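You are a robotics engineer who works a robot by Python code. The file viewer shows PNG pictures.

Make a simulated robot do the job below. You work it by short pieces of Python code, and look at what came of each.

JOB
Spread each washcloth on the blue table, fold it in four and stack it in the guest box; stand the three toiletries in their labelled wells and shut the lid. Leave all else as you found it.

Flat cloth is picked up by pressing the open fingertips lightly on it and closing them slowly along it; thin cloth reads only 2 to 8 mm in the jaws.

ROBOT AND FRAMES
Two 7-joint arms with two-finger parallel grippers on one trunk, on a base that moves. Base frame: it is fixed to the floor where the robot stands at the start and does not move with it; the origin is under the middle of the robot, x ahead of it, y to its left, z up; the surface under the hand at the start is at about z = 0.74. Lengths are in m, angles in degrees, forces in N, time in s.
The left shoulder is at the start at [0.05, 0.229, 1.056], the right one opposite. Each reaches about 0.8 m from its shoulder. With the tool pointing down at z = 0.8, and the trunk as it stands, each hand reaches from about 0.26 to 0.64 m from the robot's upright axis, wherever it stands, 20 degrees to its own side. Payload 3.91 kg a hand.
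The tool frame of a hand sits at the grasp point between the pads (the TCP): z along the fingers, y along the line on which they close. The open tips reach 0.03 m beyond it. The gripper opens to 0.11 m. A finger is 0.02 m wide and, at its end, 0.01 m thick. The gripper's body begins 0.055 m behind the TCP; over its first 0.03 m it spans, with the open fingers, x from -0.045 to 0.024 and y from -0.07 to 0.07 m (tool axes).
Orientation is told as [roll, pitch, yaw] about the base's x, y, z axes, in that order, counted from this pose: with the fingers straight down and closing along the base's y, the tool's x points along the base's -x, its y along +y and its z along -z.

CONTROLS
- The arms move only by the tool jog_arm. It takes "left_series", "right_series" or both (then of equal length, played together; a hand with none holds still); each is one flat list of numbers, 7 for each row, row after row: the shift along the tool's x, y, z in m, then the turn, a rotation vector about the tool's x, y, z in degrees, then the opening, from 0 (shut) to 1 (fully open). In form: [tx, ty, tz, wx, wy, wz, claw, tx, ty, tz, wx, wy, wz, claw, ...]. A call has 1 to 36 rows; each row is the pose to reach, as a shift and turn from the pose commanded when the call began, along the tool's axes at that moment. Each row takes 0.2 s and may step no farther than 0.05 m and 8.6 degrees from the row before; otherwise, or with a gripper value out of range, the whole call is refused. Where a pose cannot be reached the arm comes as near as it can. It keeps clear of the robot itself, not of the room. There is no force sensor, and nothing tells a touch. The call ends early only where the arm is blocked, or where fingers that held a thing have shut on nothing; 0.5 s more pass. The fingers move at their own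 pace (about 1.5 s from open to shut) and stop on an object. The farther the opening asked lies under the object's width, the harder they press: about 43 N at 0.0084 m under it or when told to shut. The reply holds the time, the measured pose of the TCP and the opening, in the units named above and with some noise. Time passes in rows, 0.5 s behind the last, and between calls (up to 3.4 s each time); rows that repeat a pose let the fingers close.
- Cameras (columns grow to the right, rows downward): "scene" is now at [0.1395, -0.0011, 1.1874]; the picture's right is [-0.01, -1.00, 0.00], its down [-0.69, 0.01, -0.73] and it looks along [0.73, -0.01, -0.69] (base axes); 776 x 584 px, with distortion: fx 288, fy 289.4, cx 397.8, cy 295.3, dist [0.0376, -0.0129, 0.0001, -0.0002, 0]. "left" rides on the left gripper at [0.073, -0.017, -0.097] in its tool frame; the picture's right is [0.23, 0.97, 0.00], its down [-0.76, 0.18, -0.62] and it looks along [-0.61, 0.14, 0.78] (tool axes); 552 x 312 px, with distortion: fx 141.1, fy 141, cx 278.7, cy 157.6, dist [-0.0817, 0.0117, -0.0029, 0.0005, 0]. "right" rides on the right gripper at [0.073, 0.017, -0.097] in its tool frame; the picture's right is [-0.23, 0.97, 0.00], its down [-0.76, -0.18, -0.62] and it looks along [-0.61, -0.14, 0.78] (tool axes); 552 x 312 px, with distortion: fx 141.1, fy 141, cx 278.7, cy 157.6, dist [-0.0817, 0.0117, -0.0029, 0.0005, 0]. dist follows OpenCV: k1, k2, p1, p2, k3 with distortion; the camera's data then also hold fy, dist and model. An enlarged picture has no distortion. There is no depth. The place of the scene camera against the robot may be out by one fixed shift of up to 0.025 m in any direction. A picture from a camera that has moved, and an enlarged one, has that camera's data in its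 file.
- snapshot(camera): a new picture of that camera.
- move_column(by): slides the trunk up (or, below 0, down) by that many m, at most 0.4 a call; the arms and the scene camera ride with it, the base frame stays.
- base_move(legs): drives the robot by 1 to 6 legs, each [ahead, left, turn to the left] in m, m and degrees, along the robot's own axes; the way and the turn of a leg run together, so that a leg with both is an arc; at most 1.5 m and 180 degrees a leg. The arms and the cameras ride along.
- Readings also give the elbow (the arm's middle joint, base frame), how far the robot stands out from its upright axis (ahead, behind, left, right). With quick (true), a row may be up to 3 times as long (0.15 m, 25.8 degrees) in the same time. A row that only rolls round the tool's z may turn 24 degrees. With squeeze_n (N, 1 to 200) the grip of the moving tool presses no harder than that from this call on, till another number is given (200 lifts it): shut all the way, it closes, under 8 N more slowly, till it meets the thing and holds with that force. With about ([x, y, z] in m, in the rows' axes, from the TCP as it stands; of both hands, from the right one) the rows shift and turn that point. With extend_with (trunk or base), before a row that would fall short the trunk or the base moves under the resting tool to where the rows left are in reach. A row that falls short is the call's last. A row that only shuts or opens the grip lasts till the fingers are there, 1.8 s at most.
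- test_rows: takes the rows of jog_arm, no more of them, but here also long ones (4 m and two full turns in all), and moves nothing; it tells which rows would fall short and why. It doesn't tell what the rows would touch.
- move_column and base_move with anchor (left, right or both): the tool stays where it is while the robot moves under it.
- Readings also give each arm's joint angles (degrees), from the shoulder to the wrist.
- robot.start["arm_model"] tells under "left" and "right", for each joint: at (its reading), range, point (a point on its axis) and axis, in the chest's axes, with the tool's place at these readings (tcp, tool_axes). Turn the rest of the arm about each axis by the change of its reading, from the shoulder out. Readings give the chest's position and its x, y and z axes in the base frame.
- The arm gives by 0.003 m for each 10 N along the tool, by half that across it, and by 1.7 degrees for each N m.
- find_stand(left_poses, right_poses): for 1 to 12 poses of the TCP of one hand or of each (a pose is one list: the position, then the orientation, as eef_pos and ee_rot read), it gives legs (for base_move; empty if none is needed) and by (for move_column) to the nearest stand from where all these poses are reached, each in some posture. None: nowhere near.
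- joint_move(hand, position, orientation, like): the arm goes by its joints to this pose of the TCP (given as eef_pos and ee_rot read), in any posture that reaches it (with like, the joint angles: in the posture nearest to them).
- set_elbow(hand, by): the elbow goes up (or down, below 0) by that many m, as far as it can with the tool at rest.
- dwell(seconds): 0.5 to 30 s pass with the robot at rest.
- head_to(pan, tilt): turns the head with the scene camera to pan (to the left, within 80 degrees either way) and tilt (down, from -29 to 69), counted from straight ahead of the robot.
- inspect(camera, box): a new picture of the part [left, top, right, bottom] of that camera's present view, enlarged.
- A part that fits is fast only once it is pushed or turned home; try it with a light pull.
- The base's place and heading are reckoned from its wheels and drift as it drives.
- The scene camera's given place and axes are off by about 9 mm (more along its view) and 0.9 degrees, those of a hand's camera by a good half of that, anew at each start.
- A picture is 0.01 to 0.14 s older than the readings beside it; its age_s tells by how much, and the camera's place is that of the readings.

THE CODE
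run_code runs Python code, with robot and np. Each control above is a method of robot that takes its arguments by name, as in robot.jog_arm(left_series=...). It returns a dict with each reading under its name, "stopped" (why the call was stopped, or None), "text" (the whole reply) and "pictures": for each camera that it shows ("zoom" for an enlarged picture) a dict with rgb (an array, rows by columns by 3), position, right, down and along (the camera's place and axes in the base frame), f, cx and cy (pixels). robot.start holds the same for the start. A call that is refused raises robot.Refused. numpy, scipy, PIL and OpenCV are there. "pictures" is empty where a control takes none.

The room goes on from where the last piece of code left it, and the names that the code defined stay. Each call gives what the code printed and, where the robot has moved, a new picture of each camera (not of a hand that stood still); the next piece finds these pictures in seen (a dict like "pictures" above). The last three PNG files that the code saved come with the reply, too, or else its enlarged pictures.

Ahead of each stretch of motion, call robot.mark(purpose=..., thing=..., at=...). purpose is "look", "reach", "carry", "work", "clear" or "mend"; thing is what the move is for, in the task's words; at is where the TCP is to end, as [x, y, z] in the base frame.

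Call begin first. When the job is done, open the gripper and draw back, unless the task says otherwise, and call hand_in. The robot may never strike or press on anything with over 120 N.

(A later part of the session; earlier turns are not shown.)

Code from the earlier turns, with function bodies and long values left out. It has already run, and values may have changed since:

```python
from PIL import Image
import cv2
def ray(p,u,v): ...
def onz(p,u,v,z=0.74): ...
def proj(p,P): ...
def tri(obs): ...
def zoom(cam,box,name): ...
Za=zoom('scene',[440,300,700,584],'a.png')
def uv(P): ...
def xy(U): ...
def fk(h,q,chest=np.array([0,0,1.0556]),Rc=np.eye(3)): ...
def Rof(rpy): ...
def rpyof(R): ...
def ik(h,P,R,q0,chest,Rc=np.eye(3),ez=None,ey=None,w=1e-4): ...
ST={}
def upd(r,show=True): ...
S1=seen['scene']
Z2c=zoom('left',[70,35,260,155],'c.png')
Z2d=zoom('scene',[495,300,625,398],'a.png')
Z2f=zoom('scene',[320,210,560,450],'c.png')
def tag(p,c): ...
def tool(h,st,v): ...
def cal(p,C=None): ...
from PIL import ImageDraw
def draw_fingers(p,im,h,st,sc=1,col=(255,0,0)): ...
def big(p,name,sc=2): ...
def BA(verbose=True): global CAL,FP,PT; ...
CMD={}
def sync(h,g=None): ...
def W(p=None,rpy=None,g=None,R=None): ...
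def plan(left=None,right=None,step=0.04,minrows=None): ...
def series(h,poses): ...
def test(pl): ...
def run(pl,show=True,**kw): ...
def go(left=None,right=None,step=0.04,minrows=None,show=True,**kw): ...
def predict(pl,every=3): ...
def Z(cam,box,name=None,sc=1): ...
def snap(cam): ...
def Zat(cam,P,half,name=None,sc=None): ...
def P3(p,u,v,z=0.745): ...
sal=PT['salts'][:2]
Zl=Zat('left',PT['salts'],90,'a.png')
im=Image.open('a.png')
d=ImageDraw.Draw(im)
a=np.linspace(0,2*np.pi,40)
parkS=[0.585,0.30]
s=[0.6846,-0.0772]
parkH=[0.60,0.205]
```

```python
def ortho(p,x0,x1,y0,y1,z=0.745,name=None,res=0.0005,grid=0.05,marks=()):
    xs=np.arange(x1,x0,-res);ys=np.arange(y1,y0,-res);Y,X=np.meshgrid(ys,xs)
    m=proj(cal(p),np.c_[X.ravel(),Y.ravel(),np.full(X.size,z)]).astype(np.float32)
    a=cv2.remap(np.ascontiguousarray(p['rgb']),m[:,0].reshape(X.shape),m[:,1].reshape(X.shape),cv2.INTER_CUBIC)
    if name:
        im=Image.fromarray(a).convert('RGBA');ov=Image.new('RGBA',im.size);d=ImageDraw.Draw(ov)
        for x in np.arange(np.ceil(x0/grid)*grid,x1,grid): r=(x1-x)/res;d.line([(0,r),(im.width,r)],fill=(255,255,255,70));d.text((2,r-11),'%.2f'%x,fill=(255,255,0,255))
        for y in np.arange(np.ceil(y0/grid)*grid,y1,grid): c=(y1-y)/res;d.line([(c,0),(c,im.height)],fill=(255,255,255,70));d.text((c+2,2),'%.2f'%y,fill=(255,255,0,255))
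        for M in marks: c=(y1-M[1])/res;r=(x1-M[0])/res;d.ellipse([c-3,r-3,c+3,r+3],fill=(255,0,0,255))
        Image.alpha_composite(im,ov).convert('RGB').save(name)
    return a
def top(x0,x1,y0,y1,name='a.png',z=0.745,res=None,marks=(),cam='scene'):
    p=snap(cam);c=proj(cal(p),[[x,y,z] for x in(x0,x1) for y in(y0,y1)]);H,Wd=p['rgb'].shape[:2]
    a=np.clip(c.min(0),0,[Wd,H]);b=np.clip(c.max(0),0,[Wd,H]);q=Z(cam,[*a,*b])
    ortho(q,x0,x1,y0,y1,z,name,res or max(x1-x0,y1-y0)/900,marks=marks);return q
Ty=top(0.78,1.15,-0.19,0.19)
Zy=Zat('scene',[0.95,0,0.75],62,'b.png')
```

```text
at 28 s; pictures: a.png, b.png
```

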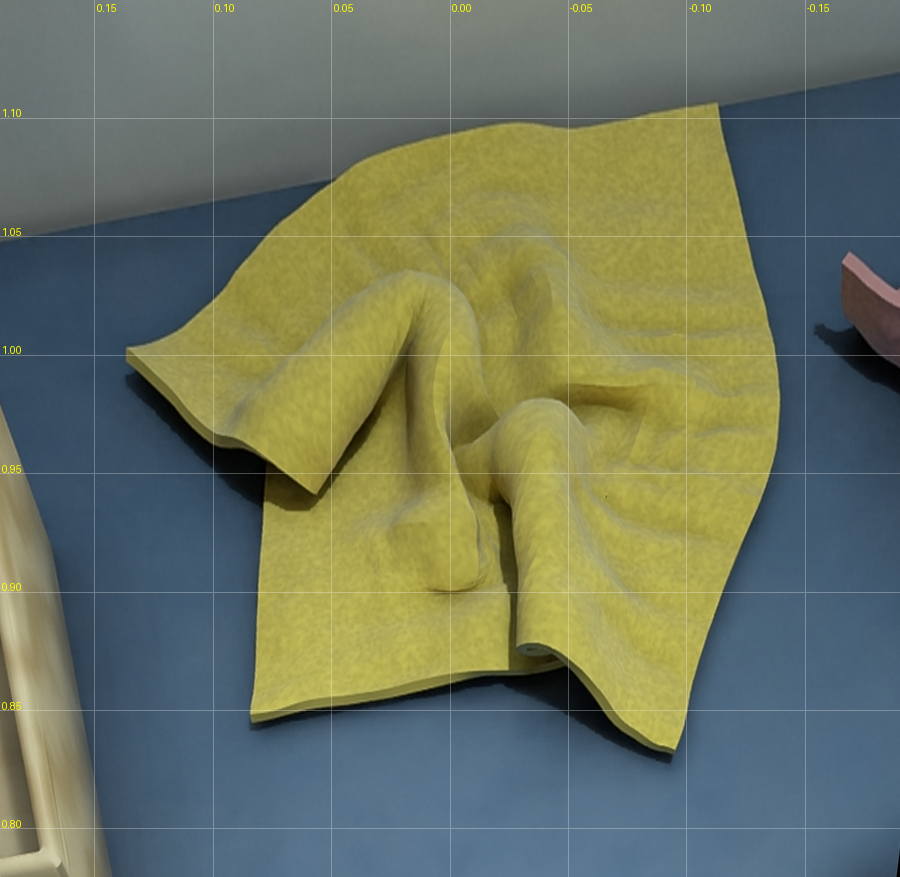

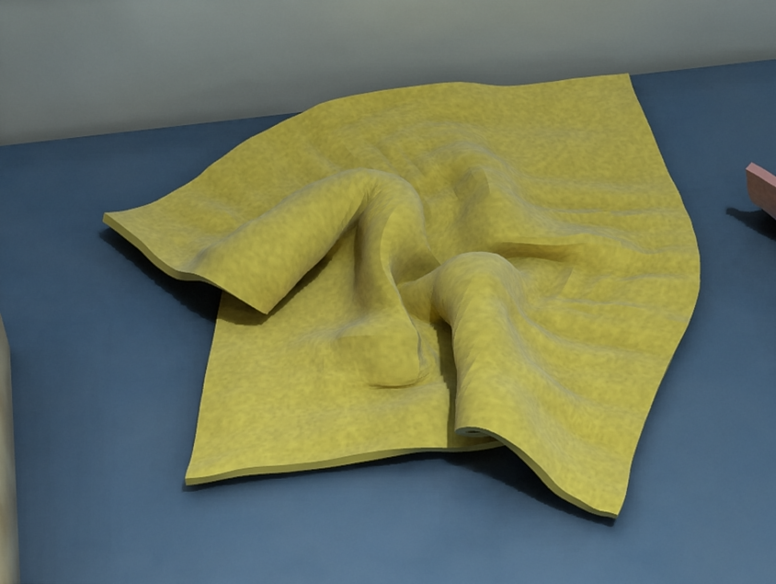

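```python
robot.mark(purpose='clear',thing='shampoo',at=[*parkH,0.855])
go(left=[W(g=0.058)],show=False)
s=[0.497,0.0755]
robot.mark(purpose='reach',thing='lotion (clear the place for spreading)',at=[*s,0.804])
go(left=[W([0.598,0.203,0.852]),W([0.55,0.14,0.865]),W([0.499,0.078,0.852]),W([*s,0.804])],step=[0.02,0.04,0.04,0.018])
go(left=[W(g=0)],squeeze_n=15)
assert ST['left_finger_gap']>0.022
parkL=[0.53,0.245]
robot.mark(purpose='carry',thing='lotion (aside, to make room)',at=[*parkL,0.8045])
go(left=[W([0.499,0.09,0.83]),W([0.527,0.232,0.83]),W([*parkL,0.8045])],step=[0.02,0.042,0.014])
def T(C,rpy,g=None):
    R=Rof(rpy);o=np.array([0.01*np.clip(-R[2,0]/0.1,-1,1),0,0.03])
    return W(np.array(C,float)-R@o,R=R,g=g)
def tip(h):
    R=Rof(ST[h+'_ee_rot']);return np.array(ST[h+'_eef_pos'])+R@np.array([0.01*np.clip(-R[2,0]/0.1,-1,1),0,0.03])
```

```text
t 31.3 stopped None base [0.2525, -0.0027, 0.2] chest [0.2513, -0.0001, 1.255]
  left [0.4975, 0.0751, 0.8035] [0.0, 0.2, -0.2] gap 0.0582 q [56.6, 27.7, -111.4, 114.9, 45.7, -73.4, 99.7] elb [0.5331, 0.357, 1.0931] v 0.272
  right [0.735, -0.2447, 0.9252] [-0.1, 0.2, 0.1] gap 0.1101 q [44.2, 38.5, -48.1, 91.0, -124.4, 98.4, -143.2] elb [0.487, -0.4099, 1.084] v -0.479
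  err left [ 0.5 -0.4 -0.5] mm [ 0.   0.2 -0.2]
t 34.0 stopped None base [0.2525, -0.0027, 0.2] chest [0.2513, -0.0001, 1.255]
  left [0.4977, 0.0759, 0.8034] [0.0, 0.1, -0.2] gap 0.0267 q [56.5, 27.9, -111.4, 115.0, 45.6, -73.3, 99.7] elb [0.5331, 0.357, 1.0931] v 0.272
  right [0.7351, -0.2448, 0.9252] [-0.1, 0.2, 0.1] gap 0.1101 q [44.2, 38.5, -48.1, 91.0, -124.4, 98.4, -143.2] elb [0.487, -0.4099, 1.084] v -0.479
  err left [ 0.7  0.4 -0.6] mm [ 0.   0.1 -0.2]
t 36.3 stopped None base [0.2525, -0.0027, 0.2] chest [0.2512, -0.0, 1.2556]
  left [0.5299, 0.2453, 0.8044] [0.0, 0.2, -0.2] gap 0.0267 q [62.8, 57.7, -115.7, 118.1, 48.7, -57.8, 76.0] elb [0.457, 0.482, 1.165] v 0.407
  right [0.7351, -0.2448, 0.9253] [-0.1, 0.2, 0.1] gap 0.1101 q [44.1, 38.5, -48.1, 90.9, -124.4, 98.3, -143.3] elb [0.487, -0.4099, 1.084] v -0.479
  err left [-0.1  0.3 -0.1] mm [ 0.   0.2 -0.2]
at 36 s; pictures: scene, left
```

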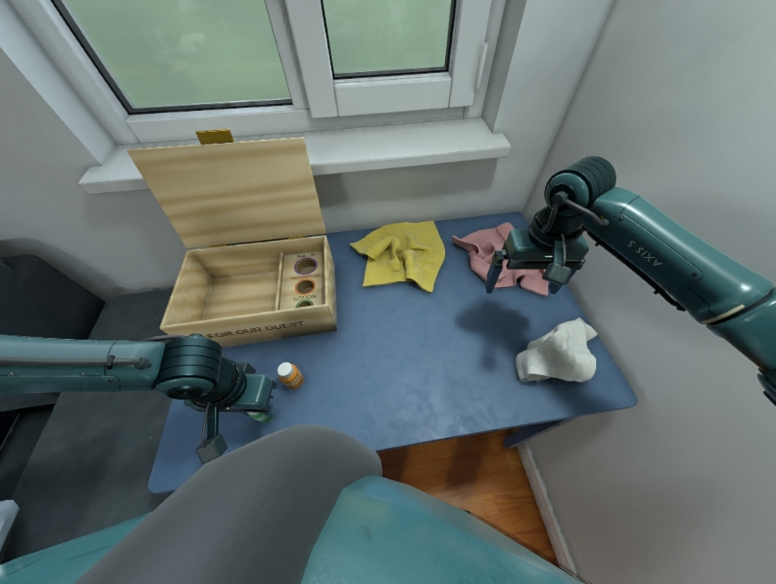

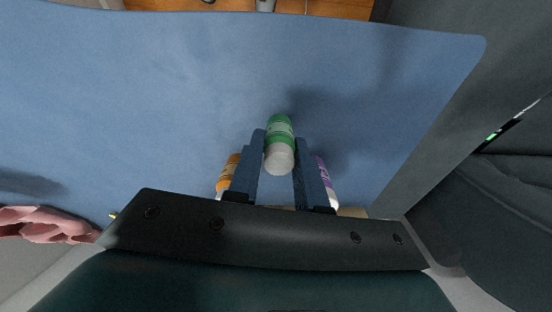

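```python
CMD['left']['g']=0.046
pl=plan(left=[W([0.532,0.243,0.858]),W([0.68,0.09,0.89],[0,-10,0],0.04),T([0.845,0.056,0.80],[0,-28,0]),T([0.862,0.054,0.765],[0,-28,0])],
        right=[None,W([0.76,-0.2,0.90],[0,-10,0],0.044),T([0.855,-0.095,0.80],[0,-28,0]),T([0.868,-0.086,0.768],[0,-28,0])],step=[0.02,0.04,0.04,0.02])
test(pl);predict(pl,4)
p2=plan(left=[T([0.862,0.054,0.738],[0,-28,0])],right=[T([0.868,-0.086,0.738],[0,-28,0])]);test({h:v[-1:] for h,v in p2.items()})
CMD['left']['g']=0
```

```text
16 rows: every row is in reach
left 3 [0.54  0.232 0.866] [  70.   60. -113.  127.   55.  -66.   76.] e0.000 [0.457 0.489 1.19 ] v0.414
left 7 [0.65  0.108 0.889] [  73.   34. -104.  109.   60.  -72.   82.] e0.000 [0.557 0.385 1.173] v0.297
left 11 [0.788 0.064 0.862] [  71.   18. -104.   79.   51.  -60.   77.] e0.000 [0.584 0.308 1.155] v0.216
left 15 [0.857 0.054 0.796] [  64.    4. -104.   46.   51.  -45.   66.] e0.000 [0.577 0.232 1.113] v0.142
right 3 [ 0.736 -0.243  0.924] [  44.   38.  -48.   91. -125.   98. -143.] e0.000 [ 0.486 -0.41   1.083] v-0.479
right 7 [ 0.753 -0.211  0.906] [  43.   35.  -50.   91. -132.   91. -140.] e0.000 [ 0.49  -0.393  1.071] v-0.463
right 11 [ 0.815 -0.131  0.863] [  44.   21.  -57.   78. -150.   74. -135.] e0.000 [ 0.513 -0.326  1.049] v-0.400
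right 15 [ 0.863 -0.086  0.799] [  46.    6.  -60.   49. -157.   55. -135.] e0.000 [ 0.533 -0.246  1.049] v-0.324
1 rows: every row is in reach
at 36 s; pictures: scene
```

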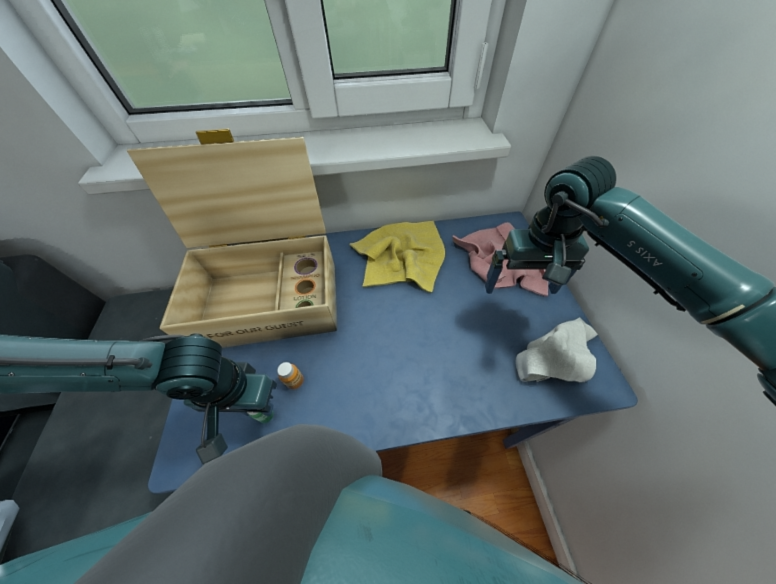

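```python
robot.mark(purpose='clear',thing='lotion',at=[*parkL,0.858])
go(left=[W(g=0.046)],show=False)
robot.mark(purpose='reach',thing='yellow washcloth, near corners',at=[0.857,0.057,0.77])
go(left=[W([0.532,0.243,0.858]),W([0.68,0.09,0.89],[0,-10,0],0.04),T([0.845,0.058,0.80],[0,-28,0]),T([0.862,0.057,0.765],[0,-28,0])],
        right=[None,W([0.76,-0.2,0.90],[0,-10,0],0.044),T([0.855,-0.098,0.80],[0,-28,0]),T([0.868,-0.088,0.768],[0,-28,0])],step=[0.02,0.04,0.04,0.02])
Zl=Zat('left',tip('left'),80,'a.png');Zr=Zat('right',tip('right'),80,'b.png');Zs=Zat('scene',[0.85,0,0.8],90,'c.png')
```

```text
t 40.7 stopped None base [0.2525, -0.0027, 0.2] chest [0.2511, -0.0, 1.2551]
  left [0.8562, 0.0564, 0.7966] [0.1, -27.9, -0.3] gap 0.0397 q [63.9, 4.7, -104.6, 46.5, 51.5, -44.8, 65.5] elb [0.5778, 0.235, 1.114] v 0.145
  right [0.8623, -0.0874, 0.7994] [-0.2, -28.0, 0.1] gap 0.0443 q [50.6, 8.7, -71.0, 49.5, -149.5, 53.5, -130.1] elb [0.5449, -0.257, 1.064] v -0.336
  err left [-0.5 -0.6  0.4] mm [ 0.1  0.1 -0.3]
  err right [-0.4  0.6  0.2] mm [-0.2 -0.   0. ]
at 41 s; pictures: scene, right, left, a.png, b.png, c.png
```

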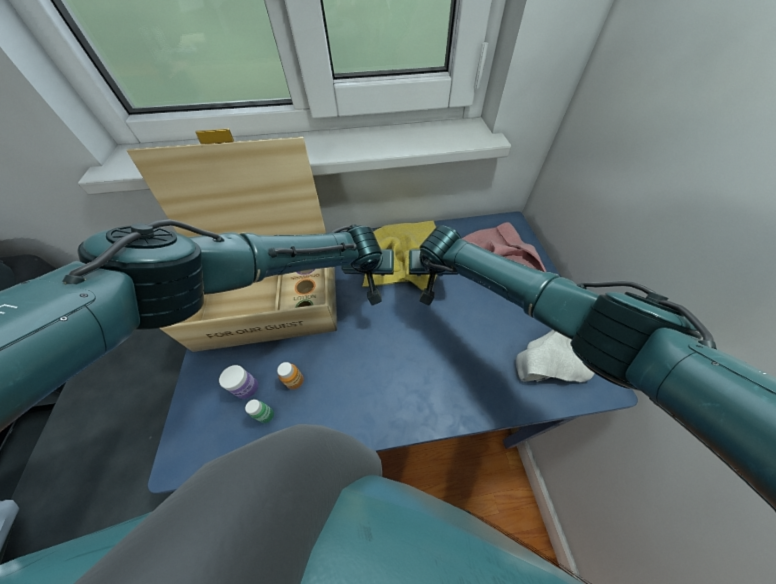

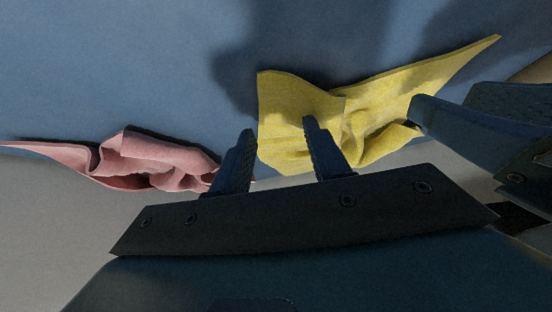

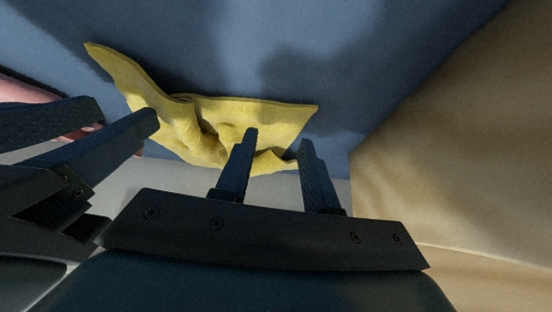

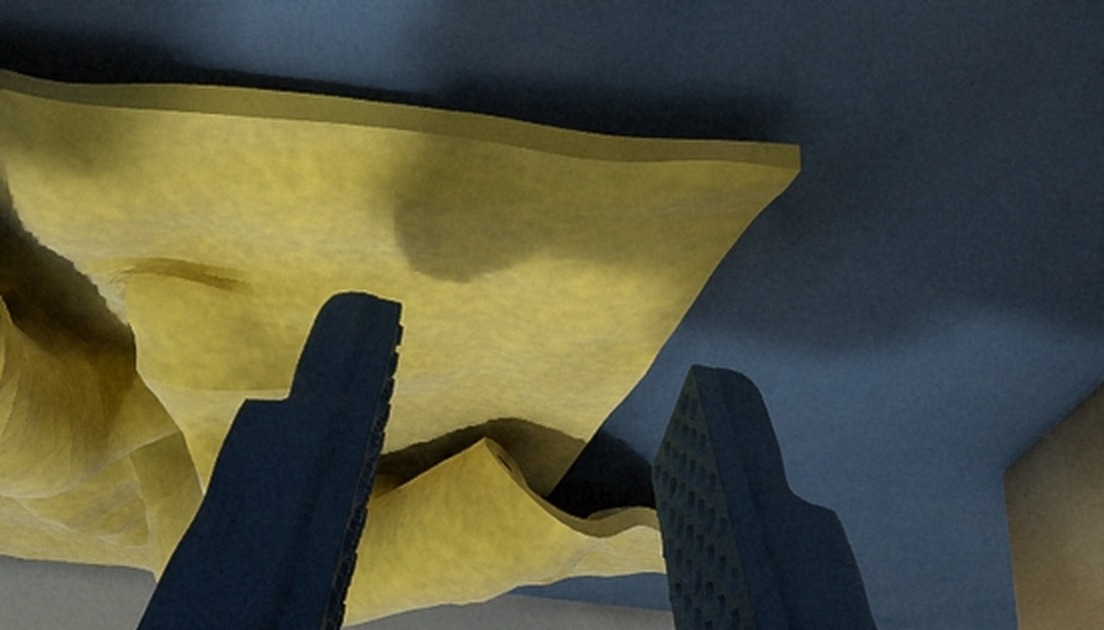

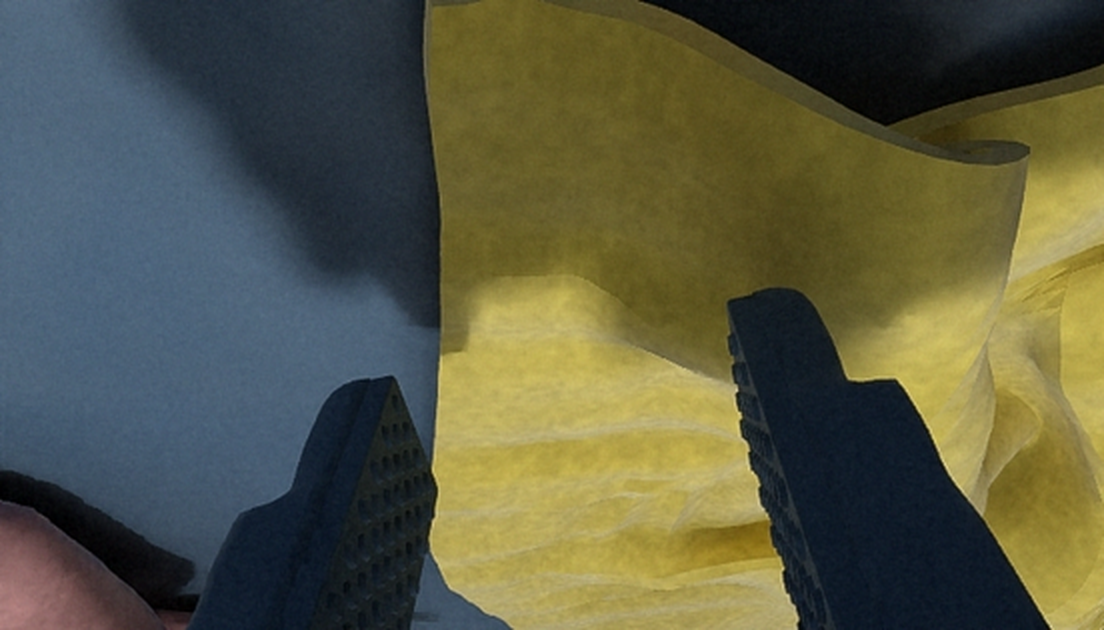

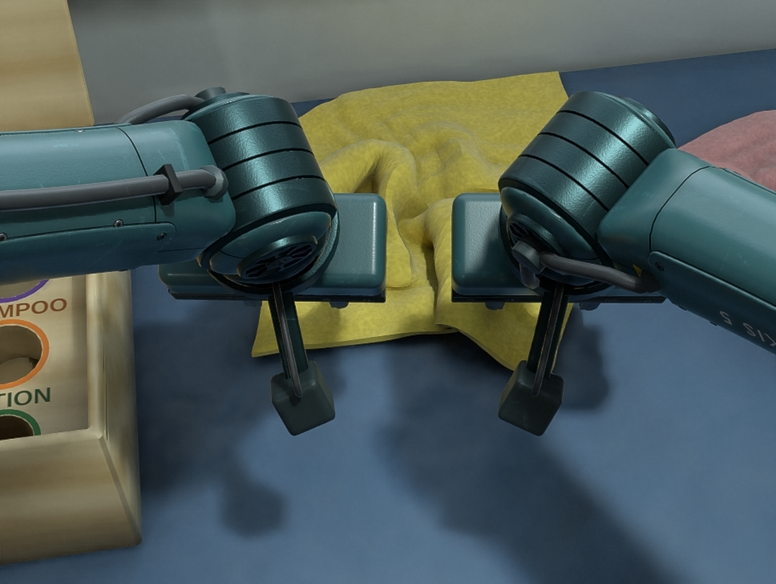

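```python
def T3(*obs): 
    X,e=tri([(cal(p),u,v) for p,u,v in obs]);return X.round(4),e
Rr=tag(seen['right'],'right');Ll=tag(seen['left'],'left')
print(T3((Zl,400,85),(Z2c,493,157)),T3((Zl,400,85),(Zs,252,353)),T3((Zl,400,72),(Zs,252,357)))
print(T3((Rr,257.5,72.5),(Z2c,342,106)),T3((Rr,257.5,72.5),(Ll,84,44)),T3((Rr,257.5,72.5),(Z2f,369,199)))
go(left=[T([0.862,0.057,0.7425],[0,-28,0])],right=[T([0.866,-0.086,0.7425],[0,-28,0])],step=0.007)
print(tip('left'),tip('right'))
Zl=Zat('left',tip('left'),60,'a.png');Zr=Zat('right',tip('right'),60,'b.png')
```

```text
(array([0.8456, 0.0837, 0.745 ]), [0.0015, 0.0015]) (array([0.8469, 0.0849, 0.7436]), [0.0012, 0.0012]) (array([0.8484, 0.0856, 0.7375]), [0.0012, 0.0012])
(array([ 0.8307, -0.0913,  0.7521]), [0.0001, 0.0001]) (array([ 0.83  , -0.0919,  0.7498]), [0.002, 0.002]) (array([ 0.8443, -0.0958,  0.7318]), [0.0007, 0.0007])
t 42.0 stopped None base [0.2525, -0.0027, 0.2] chest [0.2508, -0.0005, 1.2559]
  left [0.8567, 0.0571, 0.774] [0.2, -28.0, -0.3] gap 0.0397 q [60.8, 1.4, -104.2, 38.7, 52.1, -41.3, 62.4] elb [0.5699, 0.2169, 1.1001] v 0.128
  right [0.8606, -0.0858, 0.7763] [0.0, -28.2, -0.1] gap 0.0442 q [51.1, 6.2, -75.5, 42.9, -147.2, 48.0, -129.0] elb [0.546, -0.2433, 1.0648] v -0.323
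  err left [-0.   0.1  0.3] mm [ 0.2 -0.  -0.2]
  err right [-0.1  0.2  2.6] mm [-0.  -0.2 -0.1]
[0.862  0.0572 0.7428] [ 0.866  -0.0858  0.7451]
at 42 s; pictures: scene, right, left, a.png, b.png
```

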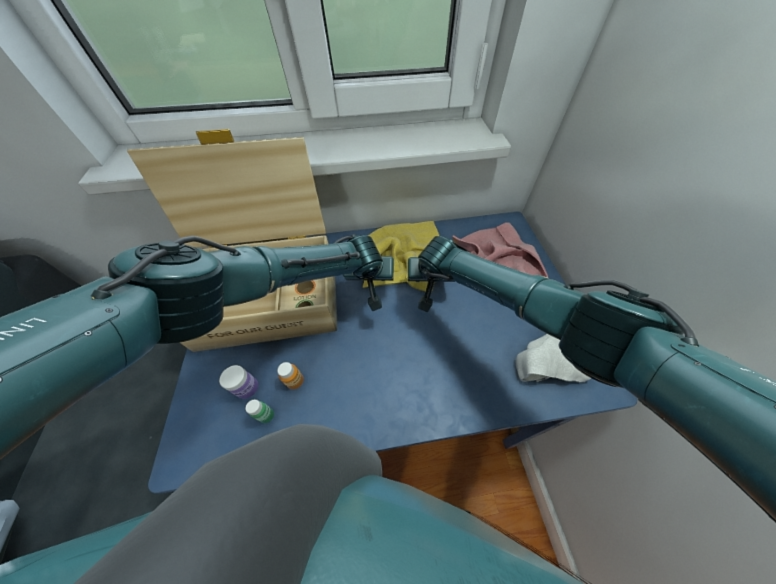

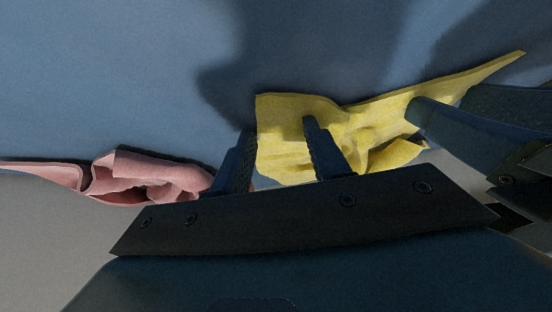

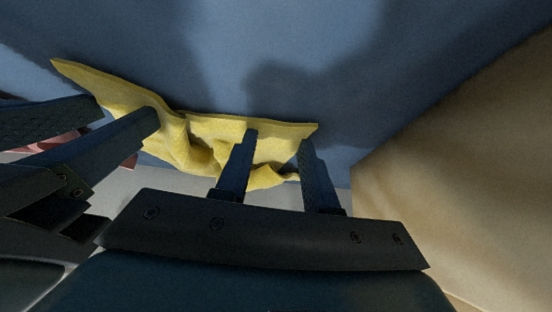

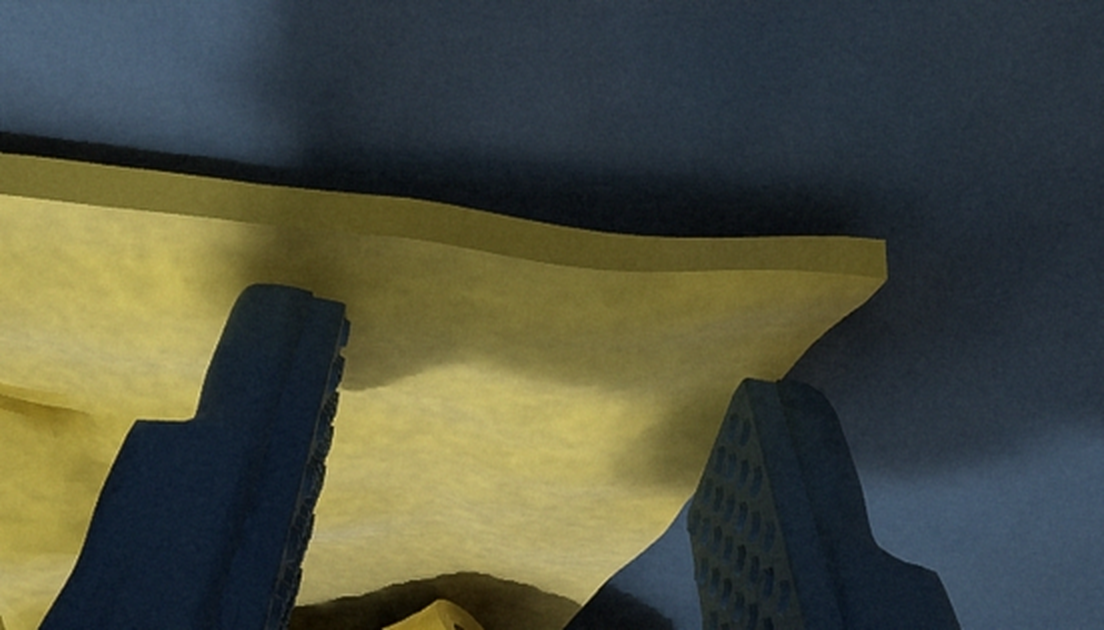

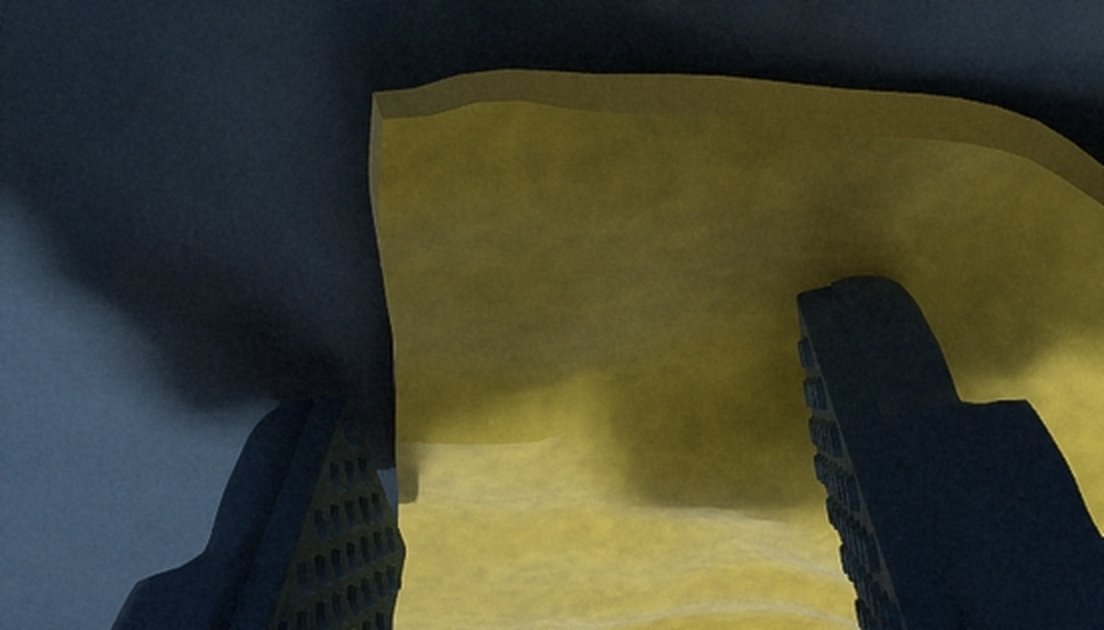

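```python
go(left=[T([0.862,0.057,0.737],[0,-28,0])],step=0.007)
print(tip('left'))
def pinch(hands,n=5,sq=25,rise=0.0):
    pl={}
    for h in hands:
        c=CMD[h];gs=list(np.linspace(c['g'],0.008,n)[1:])+[0]
        pl[h]=[dict(p=c['p']+[0,0,rise*(i+1)/len(gs)],R=c['R'],g=g) for i,g in enumerate(gs)]
    return run(pl,squeeze_n=sq)
if tip('left')[2]-0.737>0.001:
    robot.mark(purpose='work',thing='yellow washcloth: pinch the near corners',at=list(CMD['left']['p']))
    pinch(['left','right'])
Zl=Zat('left',tip('left'),60,'a.png');Zr=Zat('right',tip('right'),60,'b.png')
```

```text
t 42.7 stopped None base [0.2525, -0.0027, 0.2] chest [0.2501, -0.0001, 1.2557]
  left [0.8572, 0.057, 0.7719] [0.1, -28.2, -0.3] gap 0.0397 q [60.5, 1.0, -104.1, 37.7, 52.0, -40.7, 62.1] elb [0.5681, 0.2151, 1.0989] v 0.127
  right [0.8605, -0.0857, 0.7759] [0.1, -28.2, -0.1] gap 0.0442 q [51.1, 6.1, -75.5, 42.6, -147.2, 47.8, -129.0] elb [0.546, -0.2421, 1.0648] v -0.322
  err left [0.5 0.  3.7] mm [ 0.1 -0.2 -0.3]
[0.8626 0.057  0.7407]
t 46.0 stopped None base [0.2525, -0.0027, 0.2] chest [0.2502, -0.0002, 1.2557]
  left [0.8574, 0.0556, 0.7717] [0.0, -28.6, 0.0] gap 0.004 q [60.3, 0.8, -104.0, 37.7, 51.2, -40.7, 63.0] elb [0.5679, 0.2139, 1.098] v 0.126
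  right [0.8604, -0.0855, 0.7754] [-0.1, -27.9, 0.4] gap 0.0042 q [51.2, 6.0, -75.7, 42.5, -146.7, 47.8, -129.7] elb [0.546, -0.2421, 1.0648] v -0.322
  err left [ 0.7 -1.4  3.5] mm [-0.  -0.6  0. ]
  err right [-0.3  0.5  1.7] mm [-0.1  0.1  0.4]
at 46 s; pictures: scene, right, left, a.png, b.png
```

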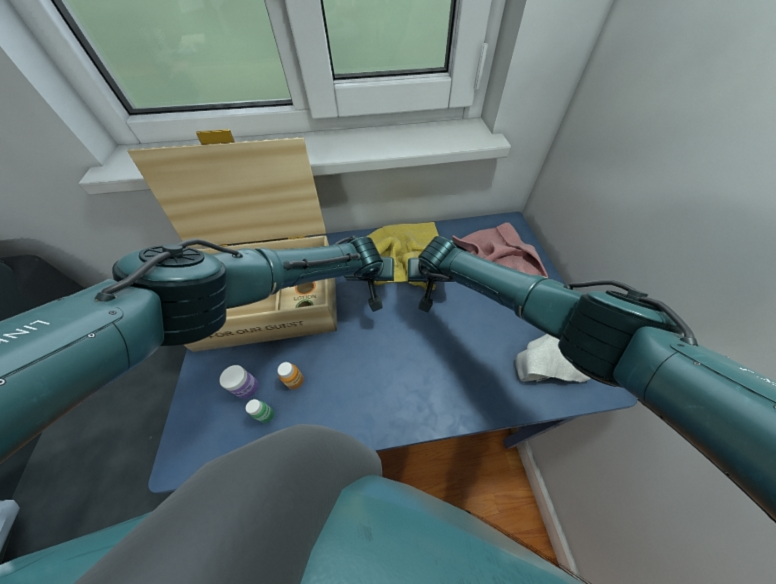

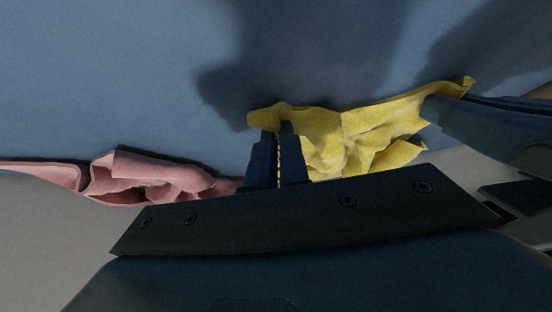

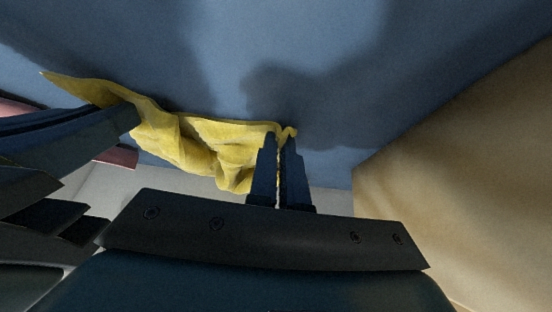

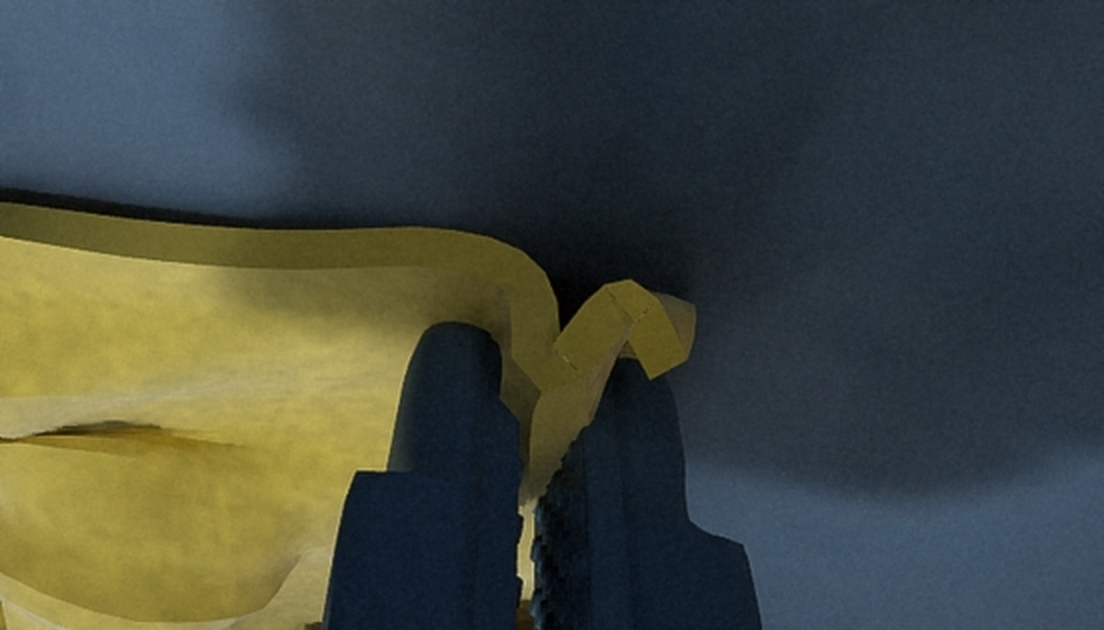

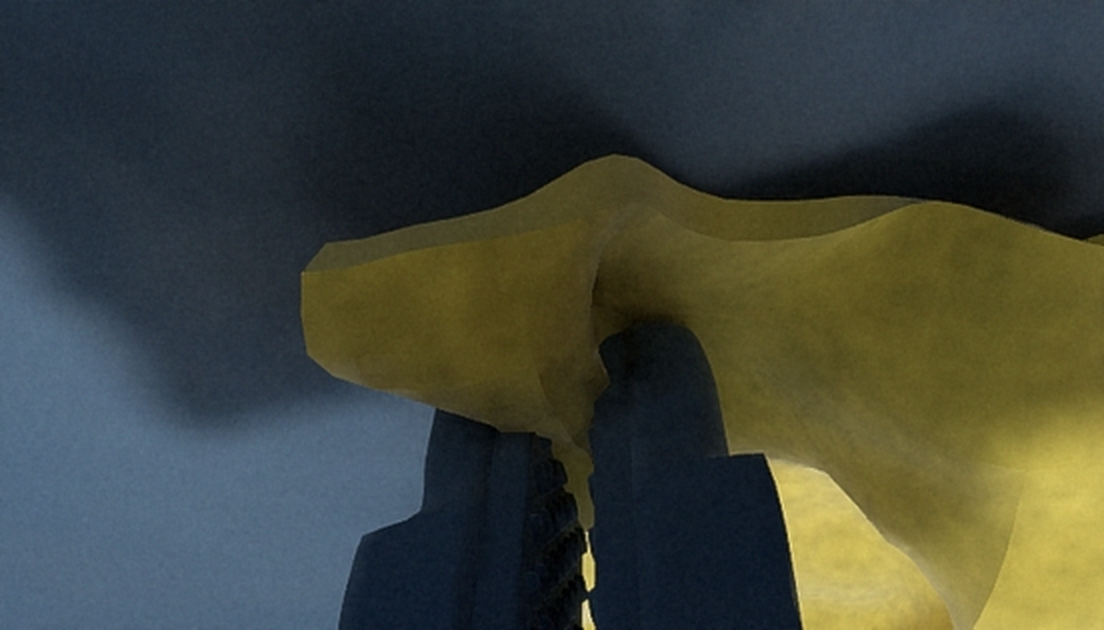

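```python
robot.mark(purpose='work',thing='yellow washcloth: lift and open it',at=[0.79,0.018,1.01])
pl=plan(left=[T([0.855,0.05,0.79],[0,-28,0]),T([0.80,0.018,0.98],[0,-28,0])],right=[T([0.857,-0.115,0.794],[0,-28,0]),T([0.80,-0.177,0.984],[0,-28,0])],step=[0.02,0.035])
run(pl)
Zs=Zat('scene',[0.83,-0.07,0.88],110,'c.png')
```

```text
t 48.3 stopped None base [0.2525, -0.0027, 0.2] chest [0.2514, -0.0004, 1.2552]
  left [0.7949, 0.0181, 1.0116] [0.1, -28.0, 0.0] gap 0.0043 q [84.9, 16.1, -97.2, 89.2, 57.3, -74.8, 79.5] elb [0.6031, 0.296, 1.2259] v 0.201
  right [0.7948, -0.1765, 1.0155] [-0.1, -28.0, 0.3] gap 0.004 q [62.0, 40.1, -66.6, 102.3, -133.0, 82.8, -124.1] elb [0.5248, -0.4141, 1.1451] v -0.489
  err left [0.2 0.1 0.4] mm [0.1 0.  0. ]
  err right [0.1 0.5 0.3] mm [-0.1 -0.   0.3]
at 48 s; pictures: scene, right, left, c.png
```

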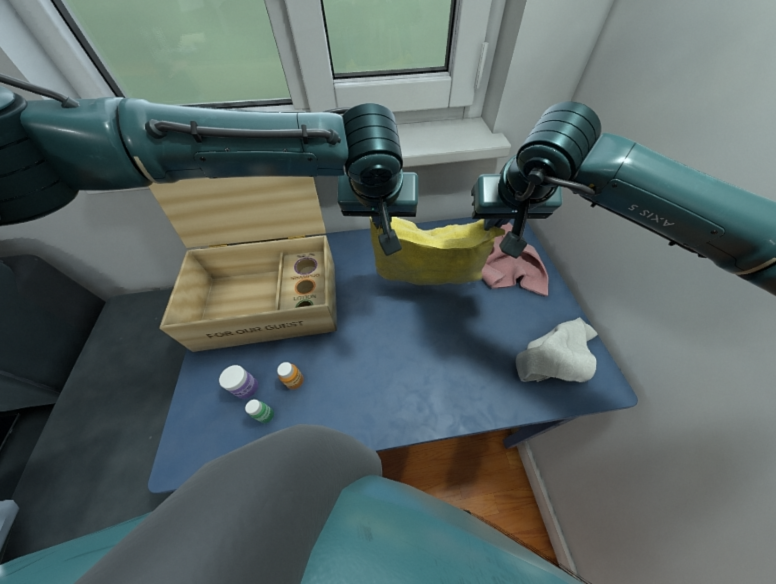

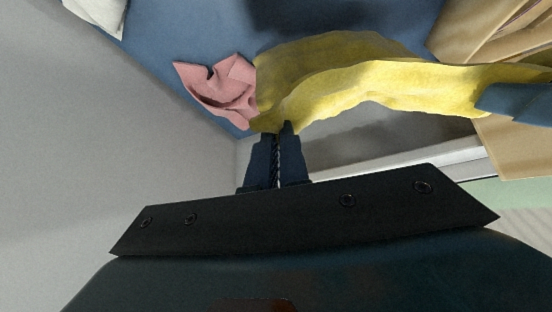

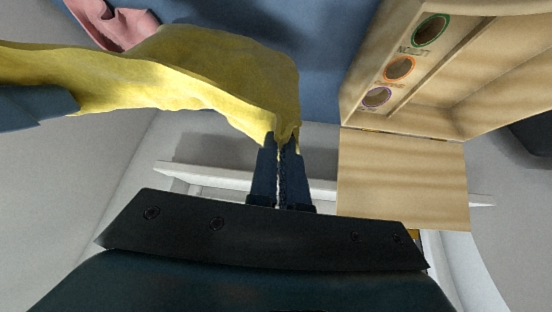

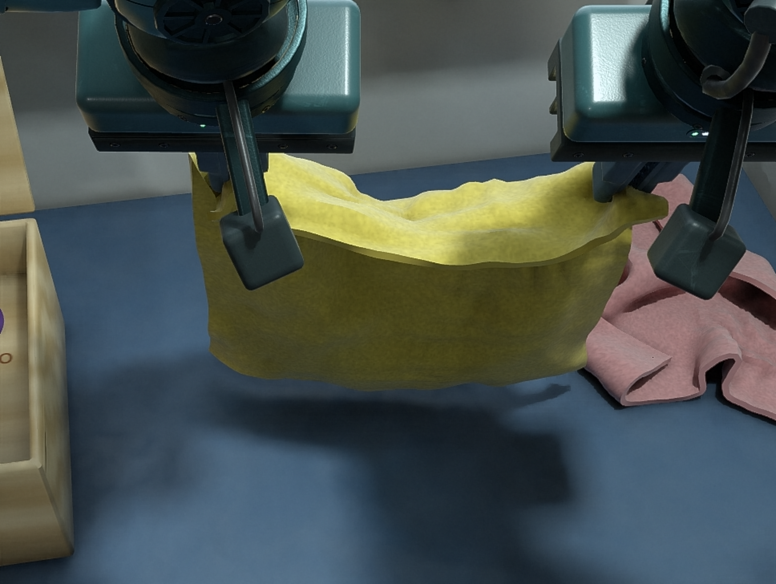

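```python
robot.mark(purpose='work',thing='yellow washcloth: spread it on the table',at=[0.55,0.025,0.778])
pl=plan(left=[T([0.68,0.026,0.875],[0,-26,0]),T([0.585,0.026,0.77],[0,-24,0]),T([0.555,0.026,0.747],[0,-24,0])],
        right=[T([0.68,-0.189,0.879],[0,-26,0]),T([0.585,-0.189,0.774],[0,-24,0]),T([0.555,-0.189,0.751],[0,-24,0])],step=[0.03,0.03,0.015])
predict({'right':pl['right']},4);run(pl)
Ty=top(0.48,0.90,-0.29,0.13,'a.png')
```

```text
right 3 [ 0.719 -0.186  0.951] [  52.   48.  -70.  115. -141.   79. -115.] e0.000 [ 0.481 -0.445  1.122] v-0.513
right 7 [ 0.635 -0.189  0.865] [  38.   51.  -77.  121. -156.   74. -106.] e0.000 [ 0.435 -0.459  1.094] v-0.519
right 11 [ 0.569 -0.189  0.795] [  76.   35. -142.  118. -164.   60.  -57.] e0.002 [ 0.552 -0.397  1.178] v-0.475
right 13 [ 0.552 -0.189  0.782] [  77.   29. -147.  118. -164.   60.  -50.] e0.004 [ 0.567 -0.37   1.178] v-0.452
t 52.0 stopped None base [0.2525, -0.0028, 0.2] chest [0.2512, -0.0006, 1.2556]
  left [0.5694, 0.0247, 0.7917] [-0.2, -24.0, -0.1] gap 0.0043 q [58.1, 15.3, -117.6, 105.1, 24.0, -76.5, 113.2] elb [0.5541, 0.2943, 1.0882] v 0.207
  right [0.5775, -0.1875, 0.8016] [-0.3, -23.2, 0.1] gap 0.004 q [80.9, 31.4, -146.2, 118.3, -163.4, 57.7, -52.2] elb [0.5658, -0.3809, 1.1971] v -0.462
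  err left [17.5 -1.3 13.2] mm [-0.2  0.  -0.2]
  err right [25.6  1.5 19.1] mm [-0.3  0.8 -0. ]
at 52 s; pictures: scene, right, left, a.png
```

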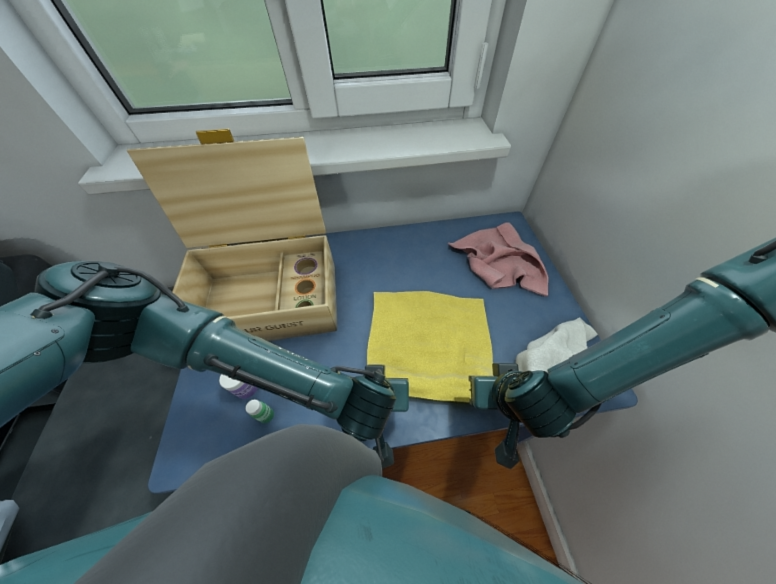

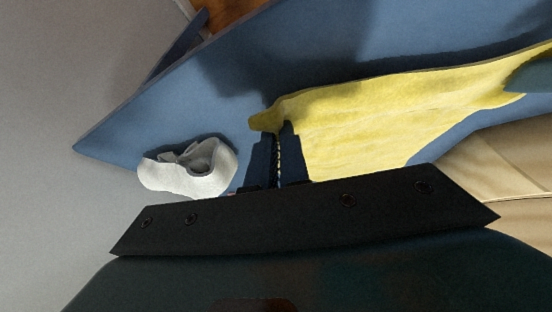

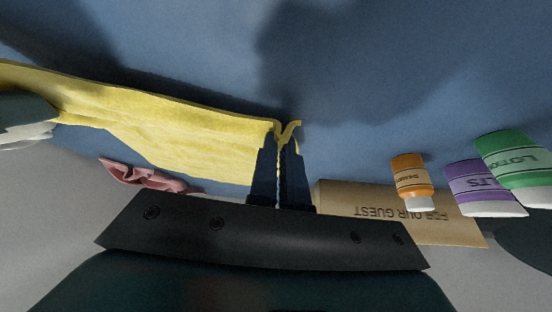

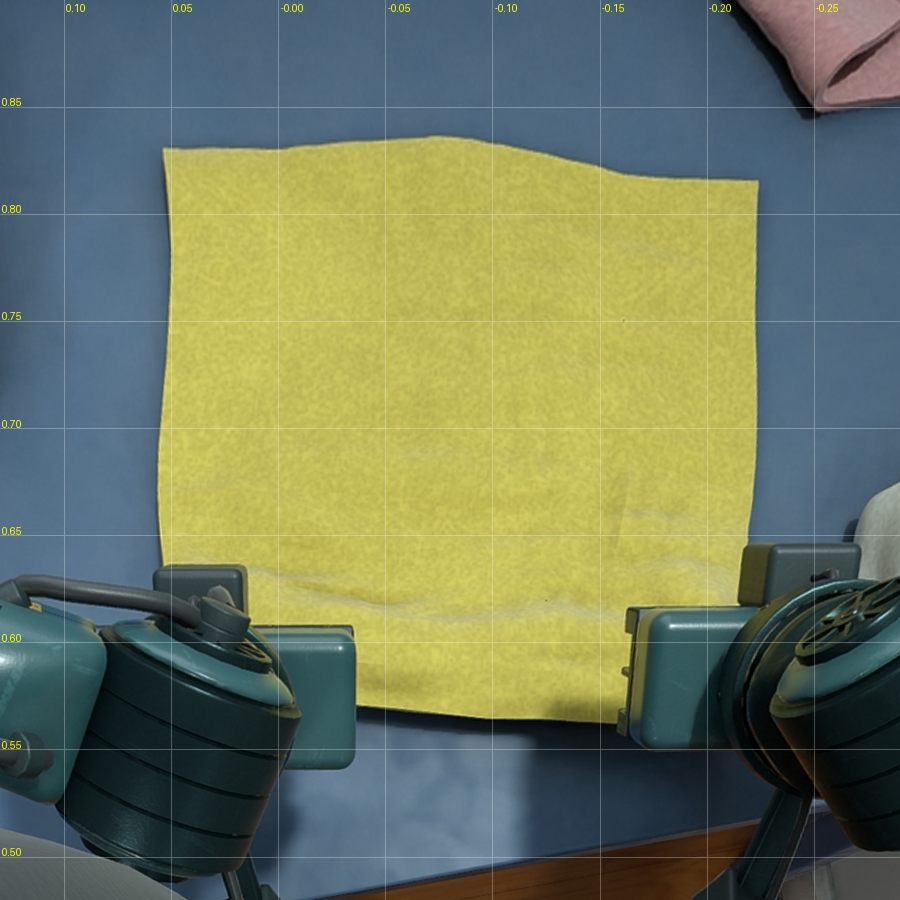

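```python
sync('left');sync('right')
print(ST['stands out'])
S3=tag(seen['scene'],'scene')
for n,(p,a,b,z) in dict(sk1=(Za,205,100,0),sk2=(Za,300,308,0),sk3=(Za,428,582,0),legR=(Za,280,308,0),r1=(Za,500,0,.74),r2=(Za,526,30,.74),e1=(Z2d,485,0,.74),e2=(Z2d,775,480,.74),c=(S3,524,212,.74),e3=(Z2f,300,578,.74),e4=(Z2f,775,490,.74)).items():
    P=P3(p,a,b,z);print(n,P,uv(P))
for z in (0.06,0.08,0.10): print(z,uv(P3(Za,478,582,z)),uv(P3(Za,232,95,z)))
Zw=Z('scene',[440,0,700,260],'a.png')
Zw2=Z('scene',[470,400,670,584],'b.png')
big(S1,'c.png',2)
```

```text
[0.38, 0.3, 0.36, 0.45]
sk1 [ 1.0479 -0.4229  0.    ] [ 0.9719 -0.5765  0.    ]
sk2 [ 0.5861 -0.5029  0.    ] [ 0.5033 -0.5858  0.    ]
sk3 [ 0.2315 -0.5683  0.    ] [ 0.1429 -0.5968  0.    ]
legR [ 0.5857 -0.4667  0.    ] [ 0.5084 -0.55    0.    ]
r1 [ 0.6168 -0.4918  0.74  ] [ 0.5354 -0.5795  0.74  ]
r2 [ 0.5749 -0.4937  0.74  ] [ 0.4936 -0.575   0.74  ]
e1 [ 0.8205 -0.455   0.74  ] [ 0.7422 -0.5739  0.74  ]
e2 [ 0.6158 -0.4889  0.74  ] [ 0.5347 -0.5764  0.74  ]
c [ 1.1584 -0.4043  0.74  ] [ 1.0839 -0.5748  0.74  ]
e3 [ 0.48   -0.0265  0.74  ] [ 0.4705 -0.0988  0.74  ]
e4 [ 0.5526 -0.4117  0.74  ] [ 0.4839 -0.4905  0.74  ]
0.06 [ 0.1345 -0.6332  0.06  ] [ 0.9351 -0.6145  0.06  ]
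0.08 [ 0.135  -0.6225  0.08  ] [ 0.921  -0.6041  0.08  ]
0.1 [ 0.1354 -0.6119  0.1   ] [ 0.907  -0.5938  0.1   ]
at 52 s; pictures: a.png, b.png, c.png
```

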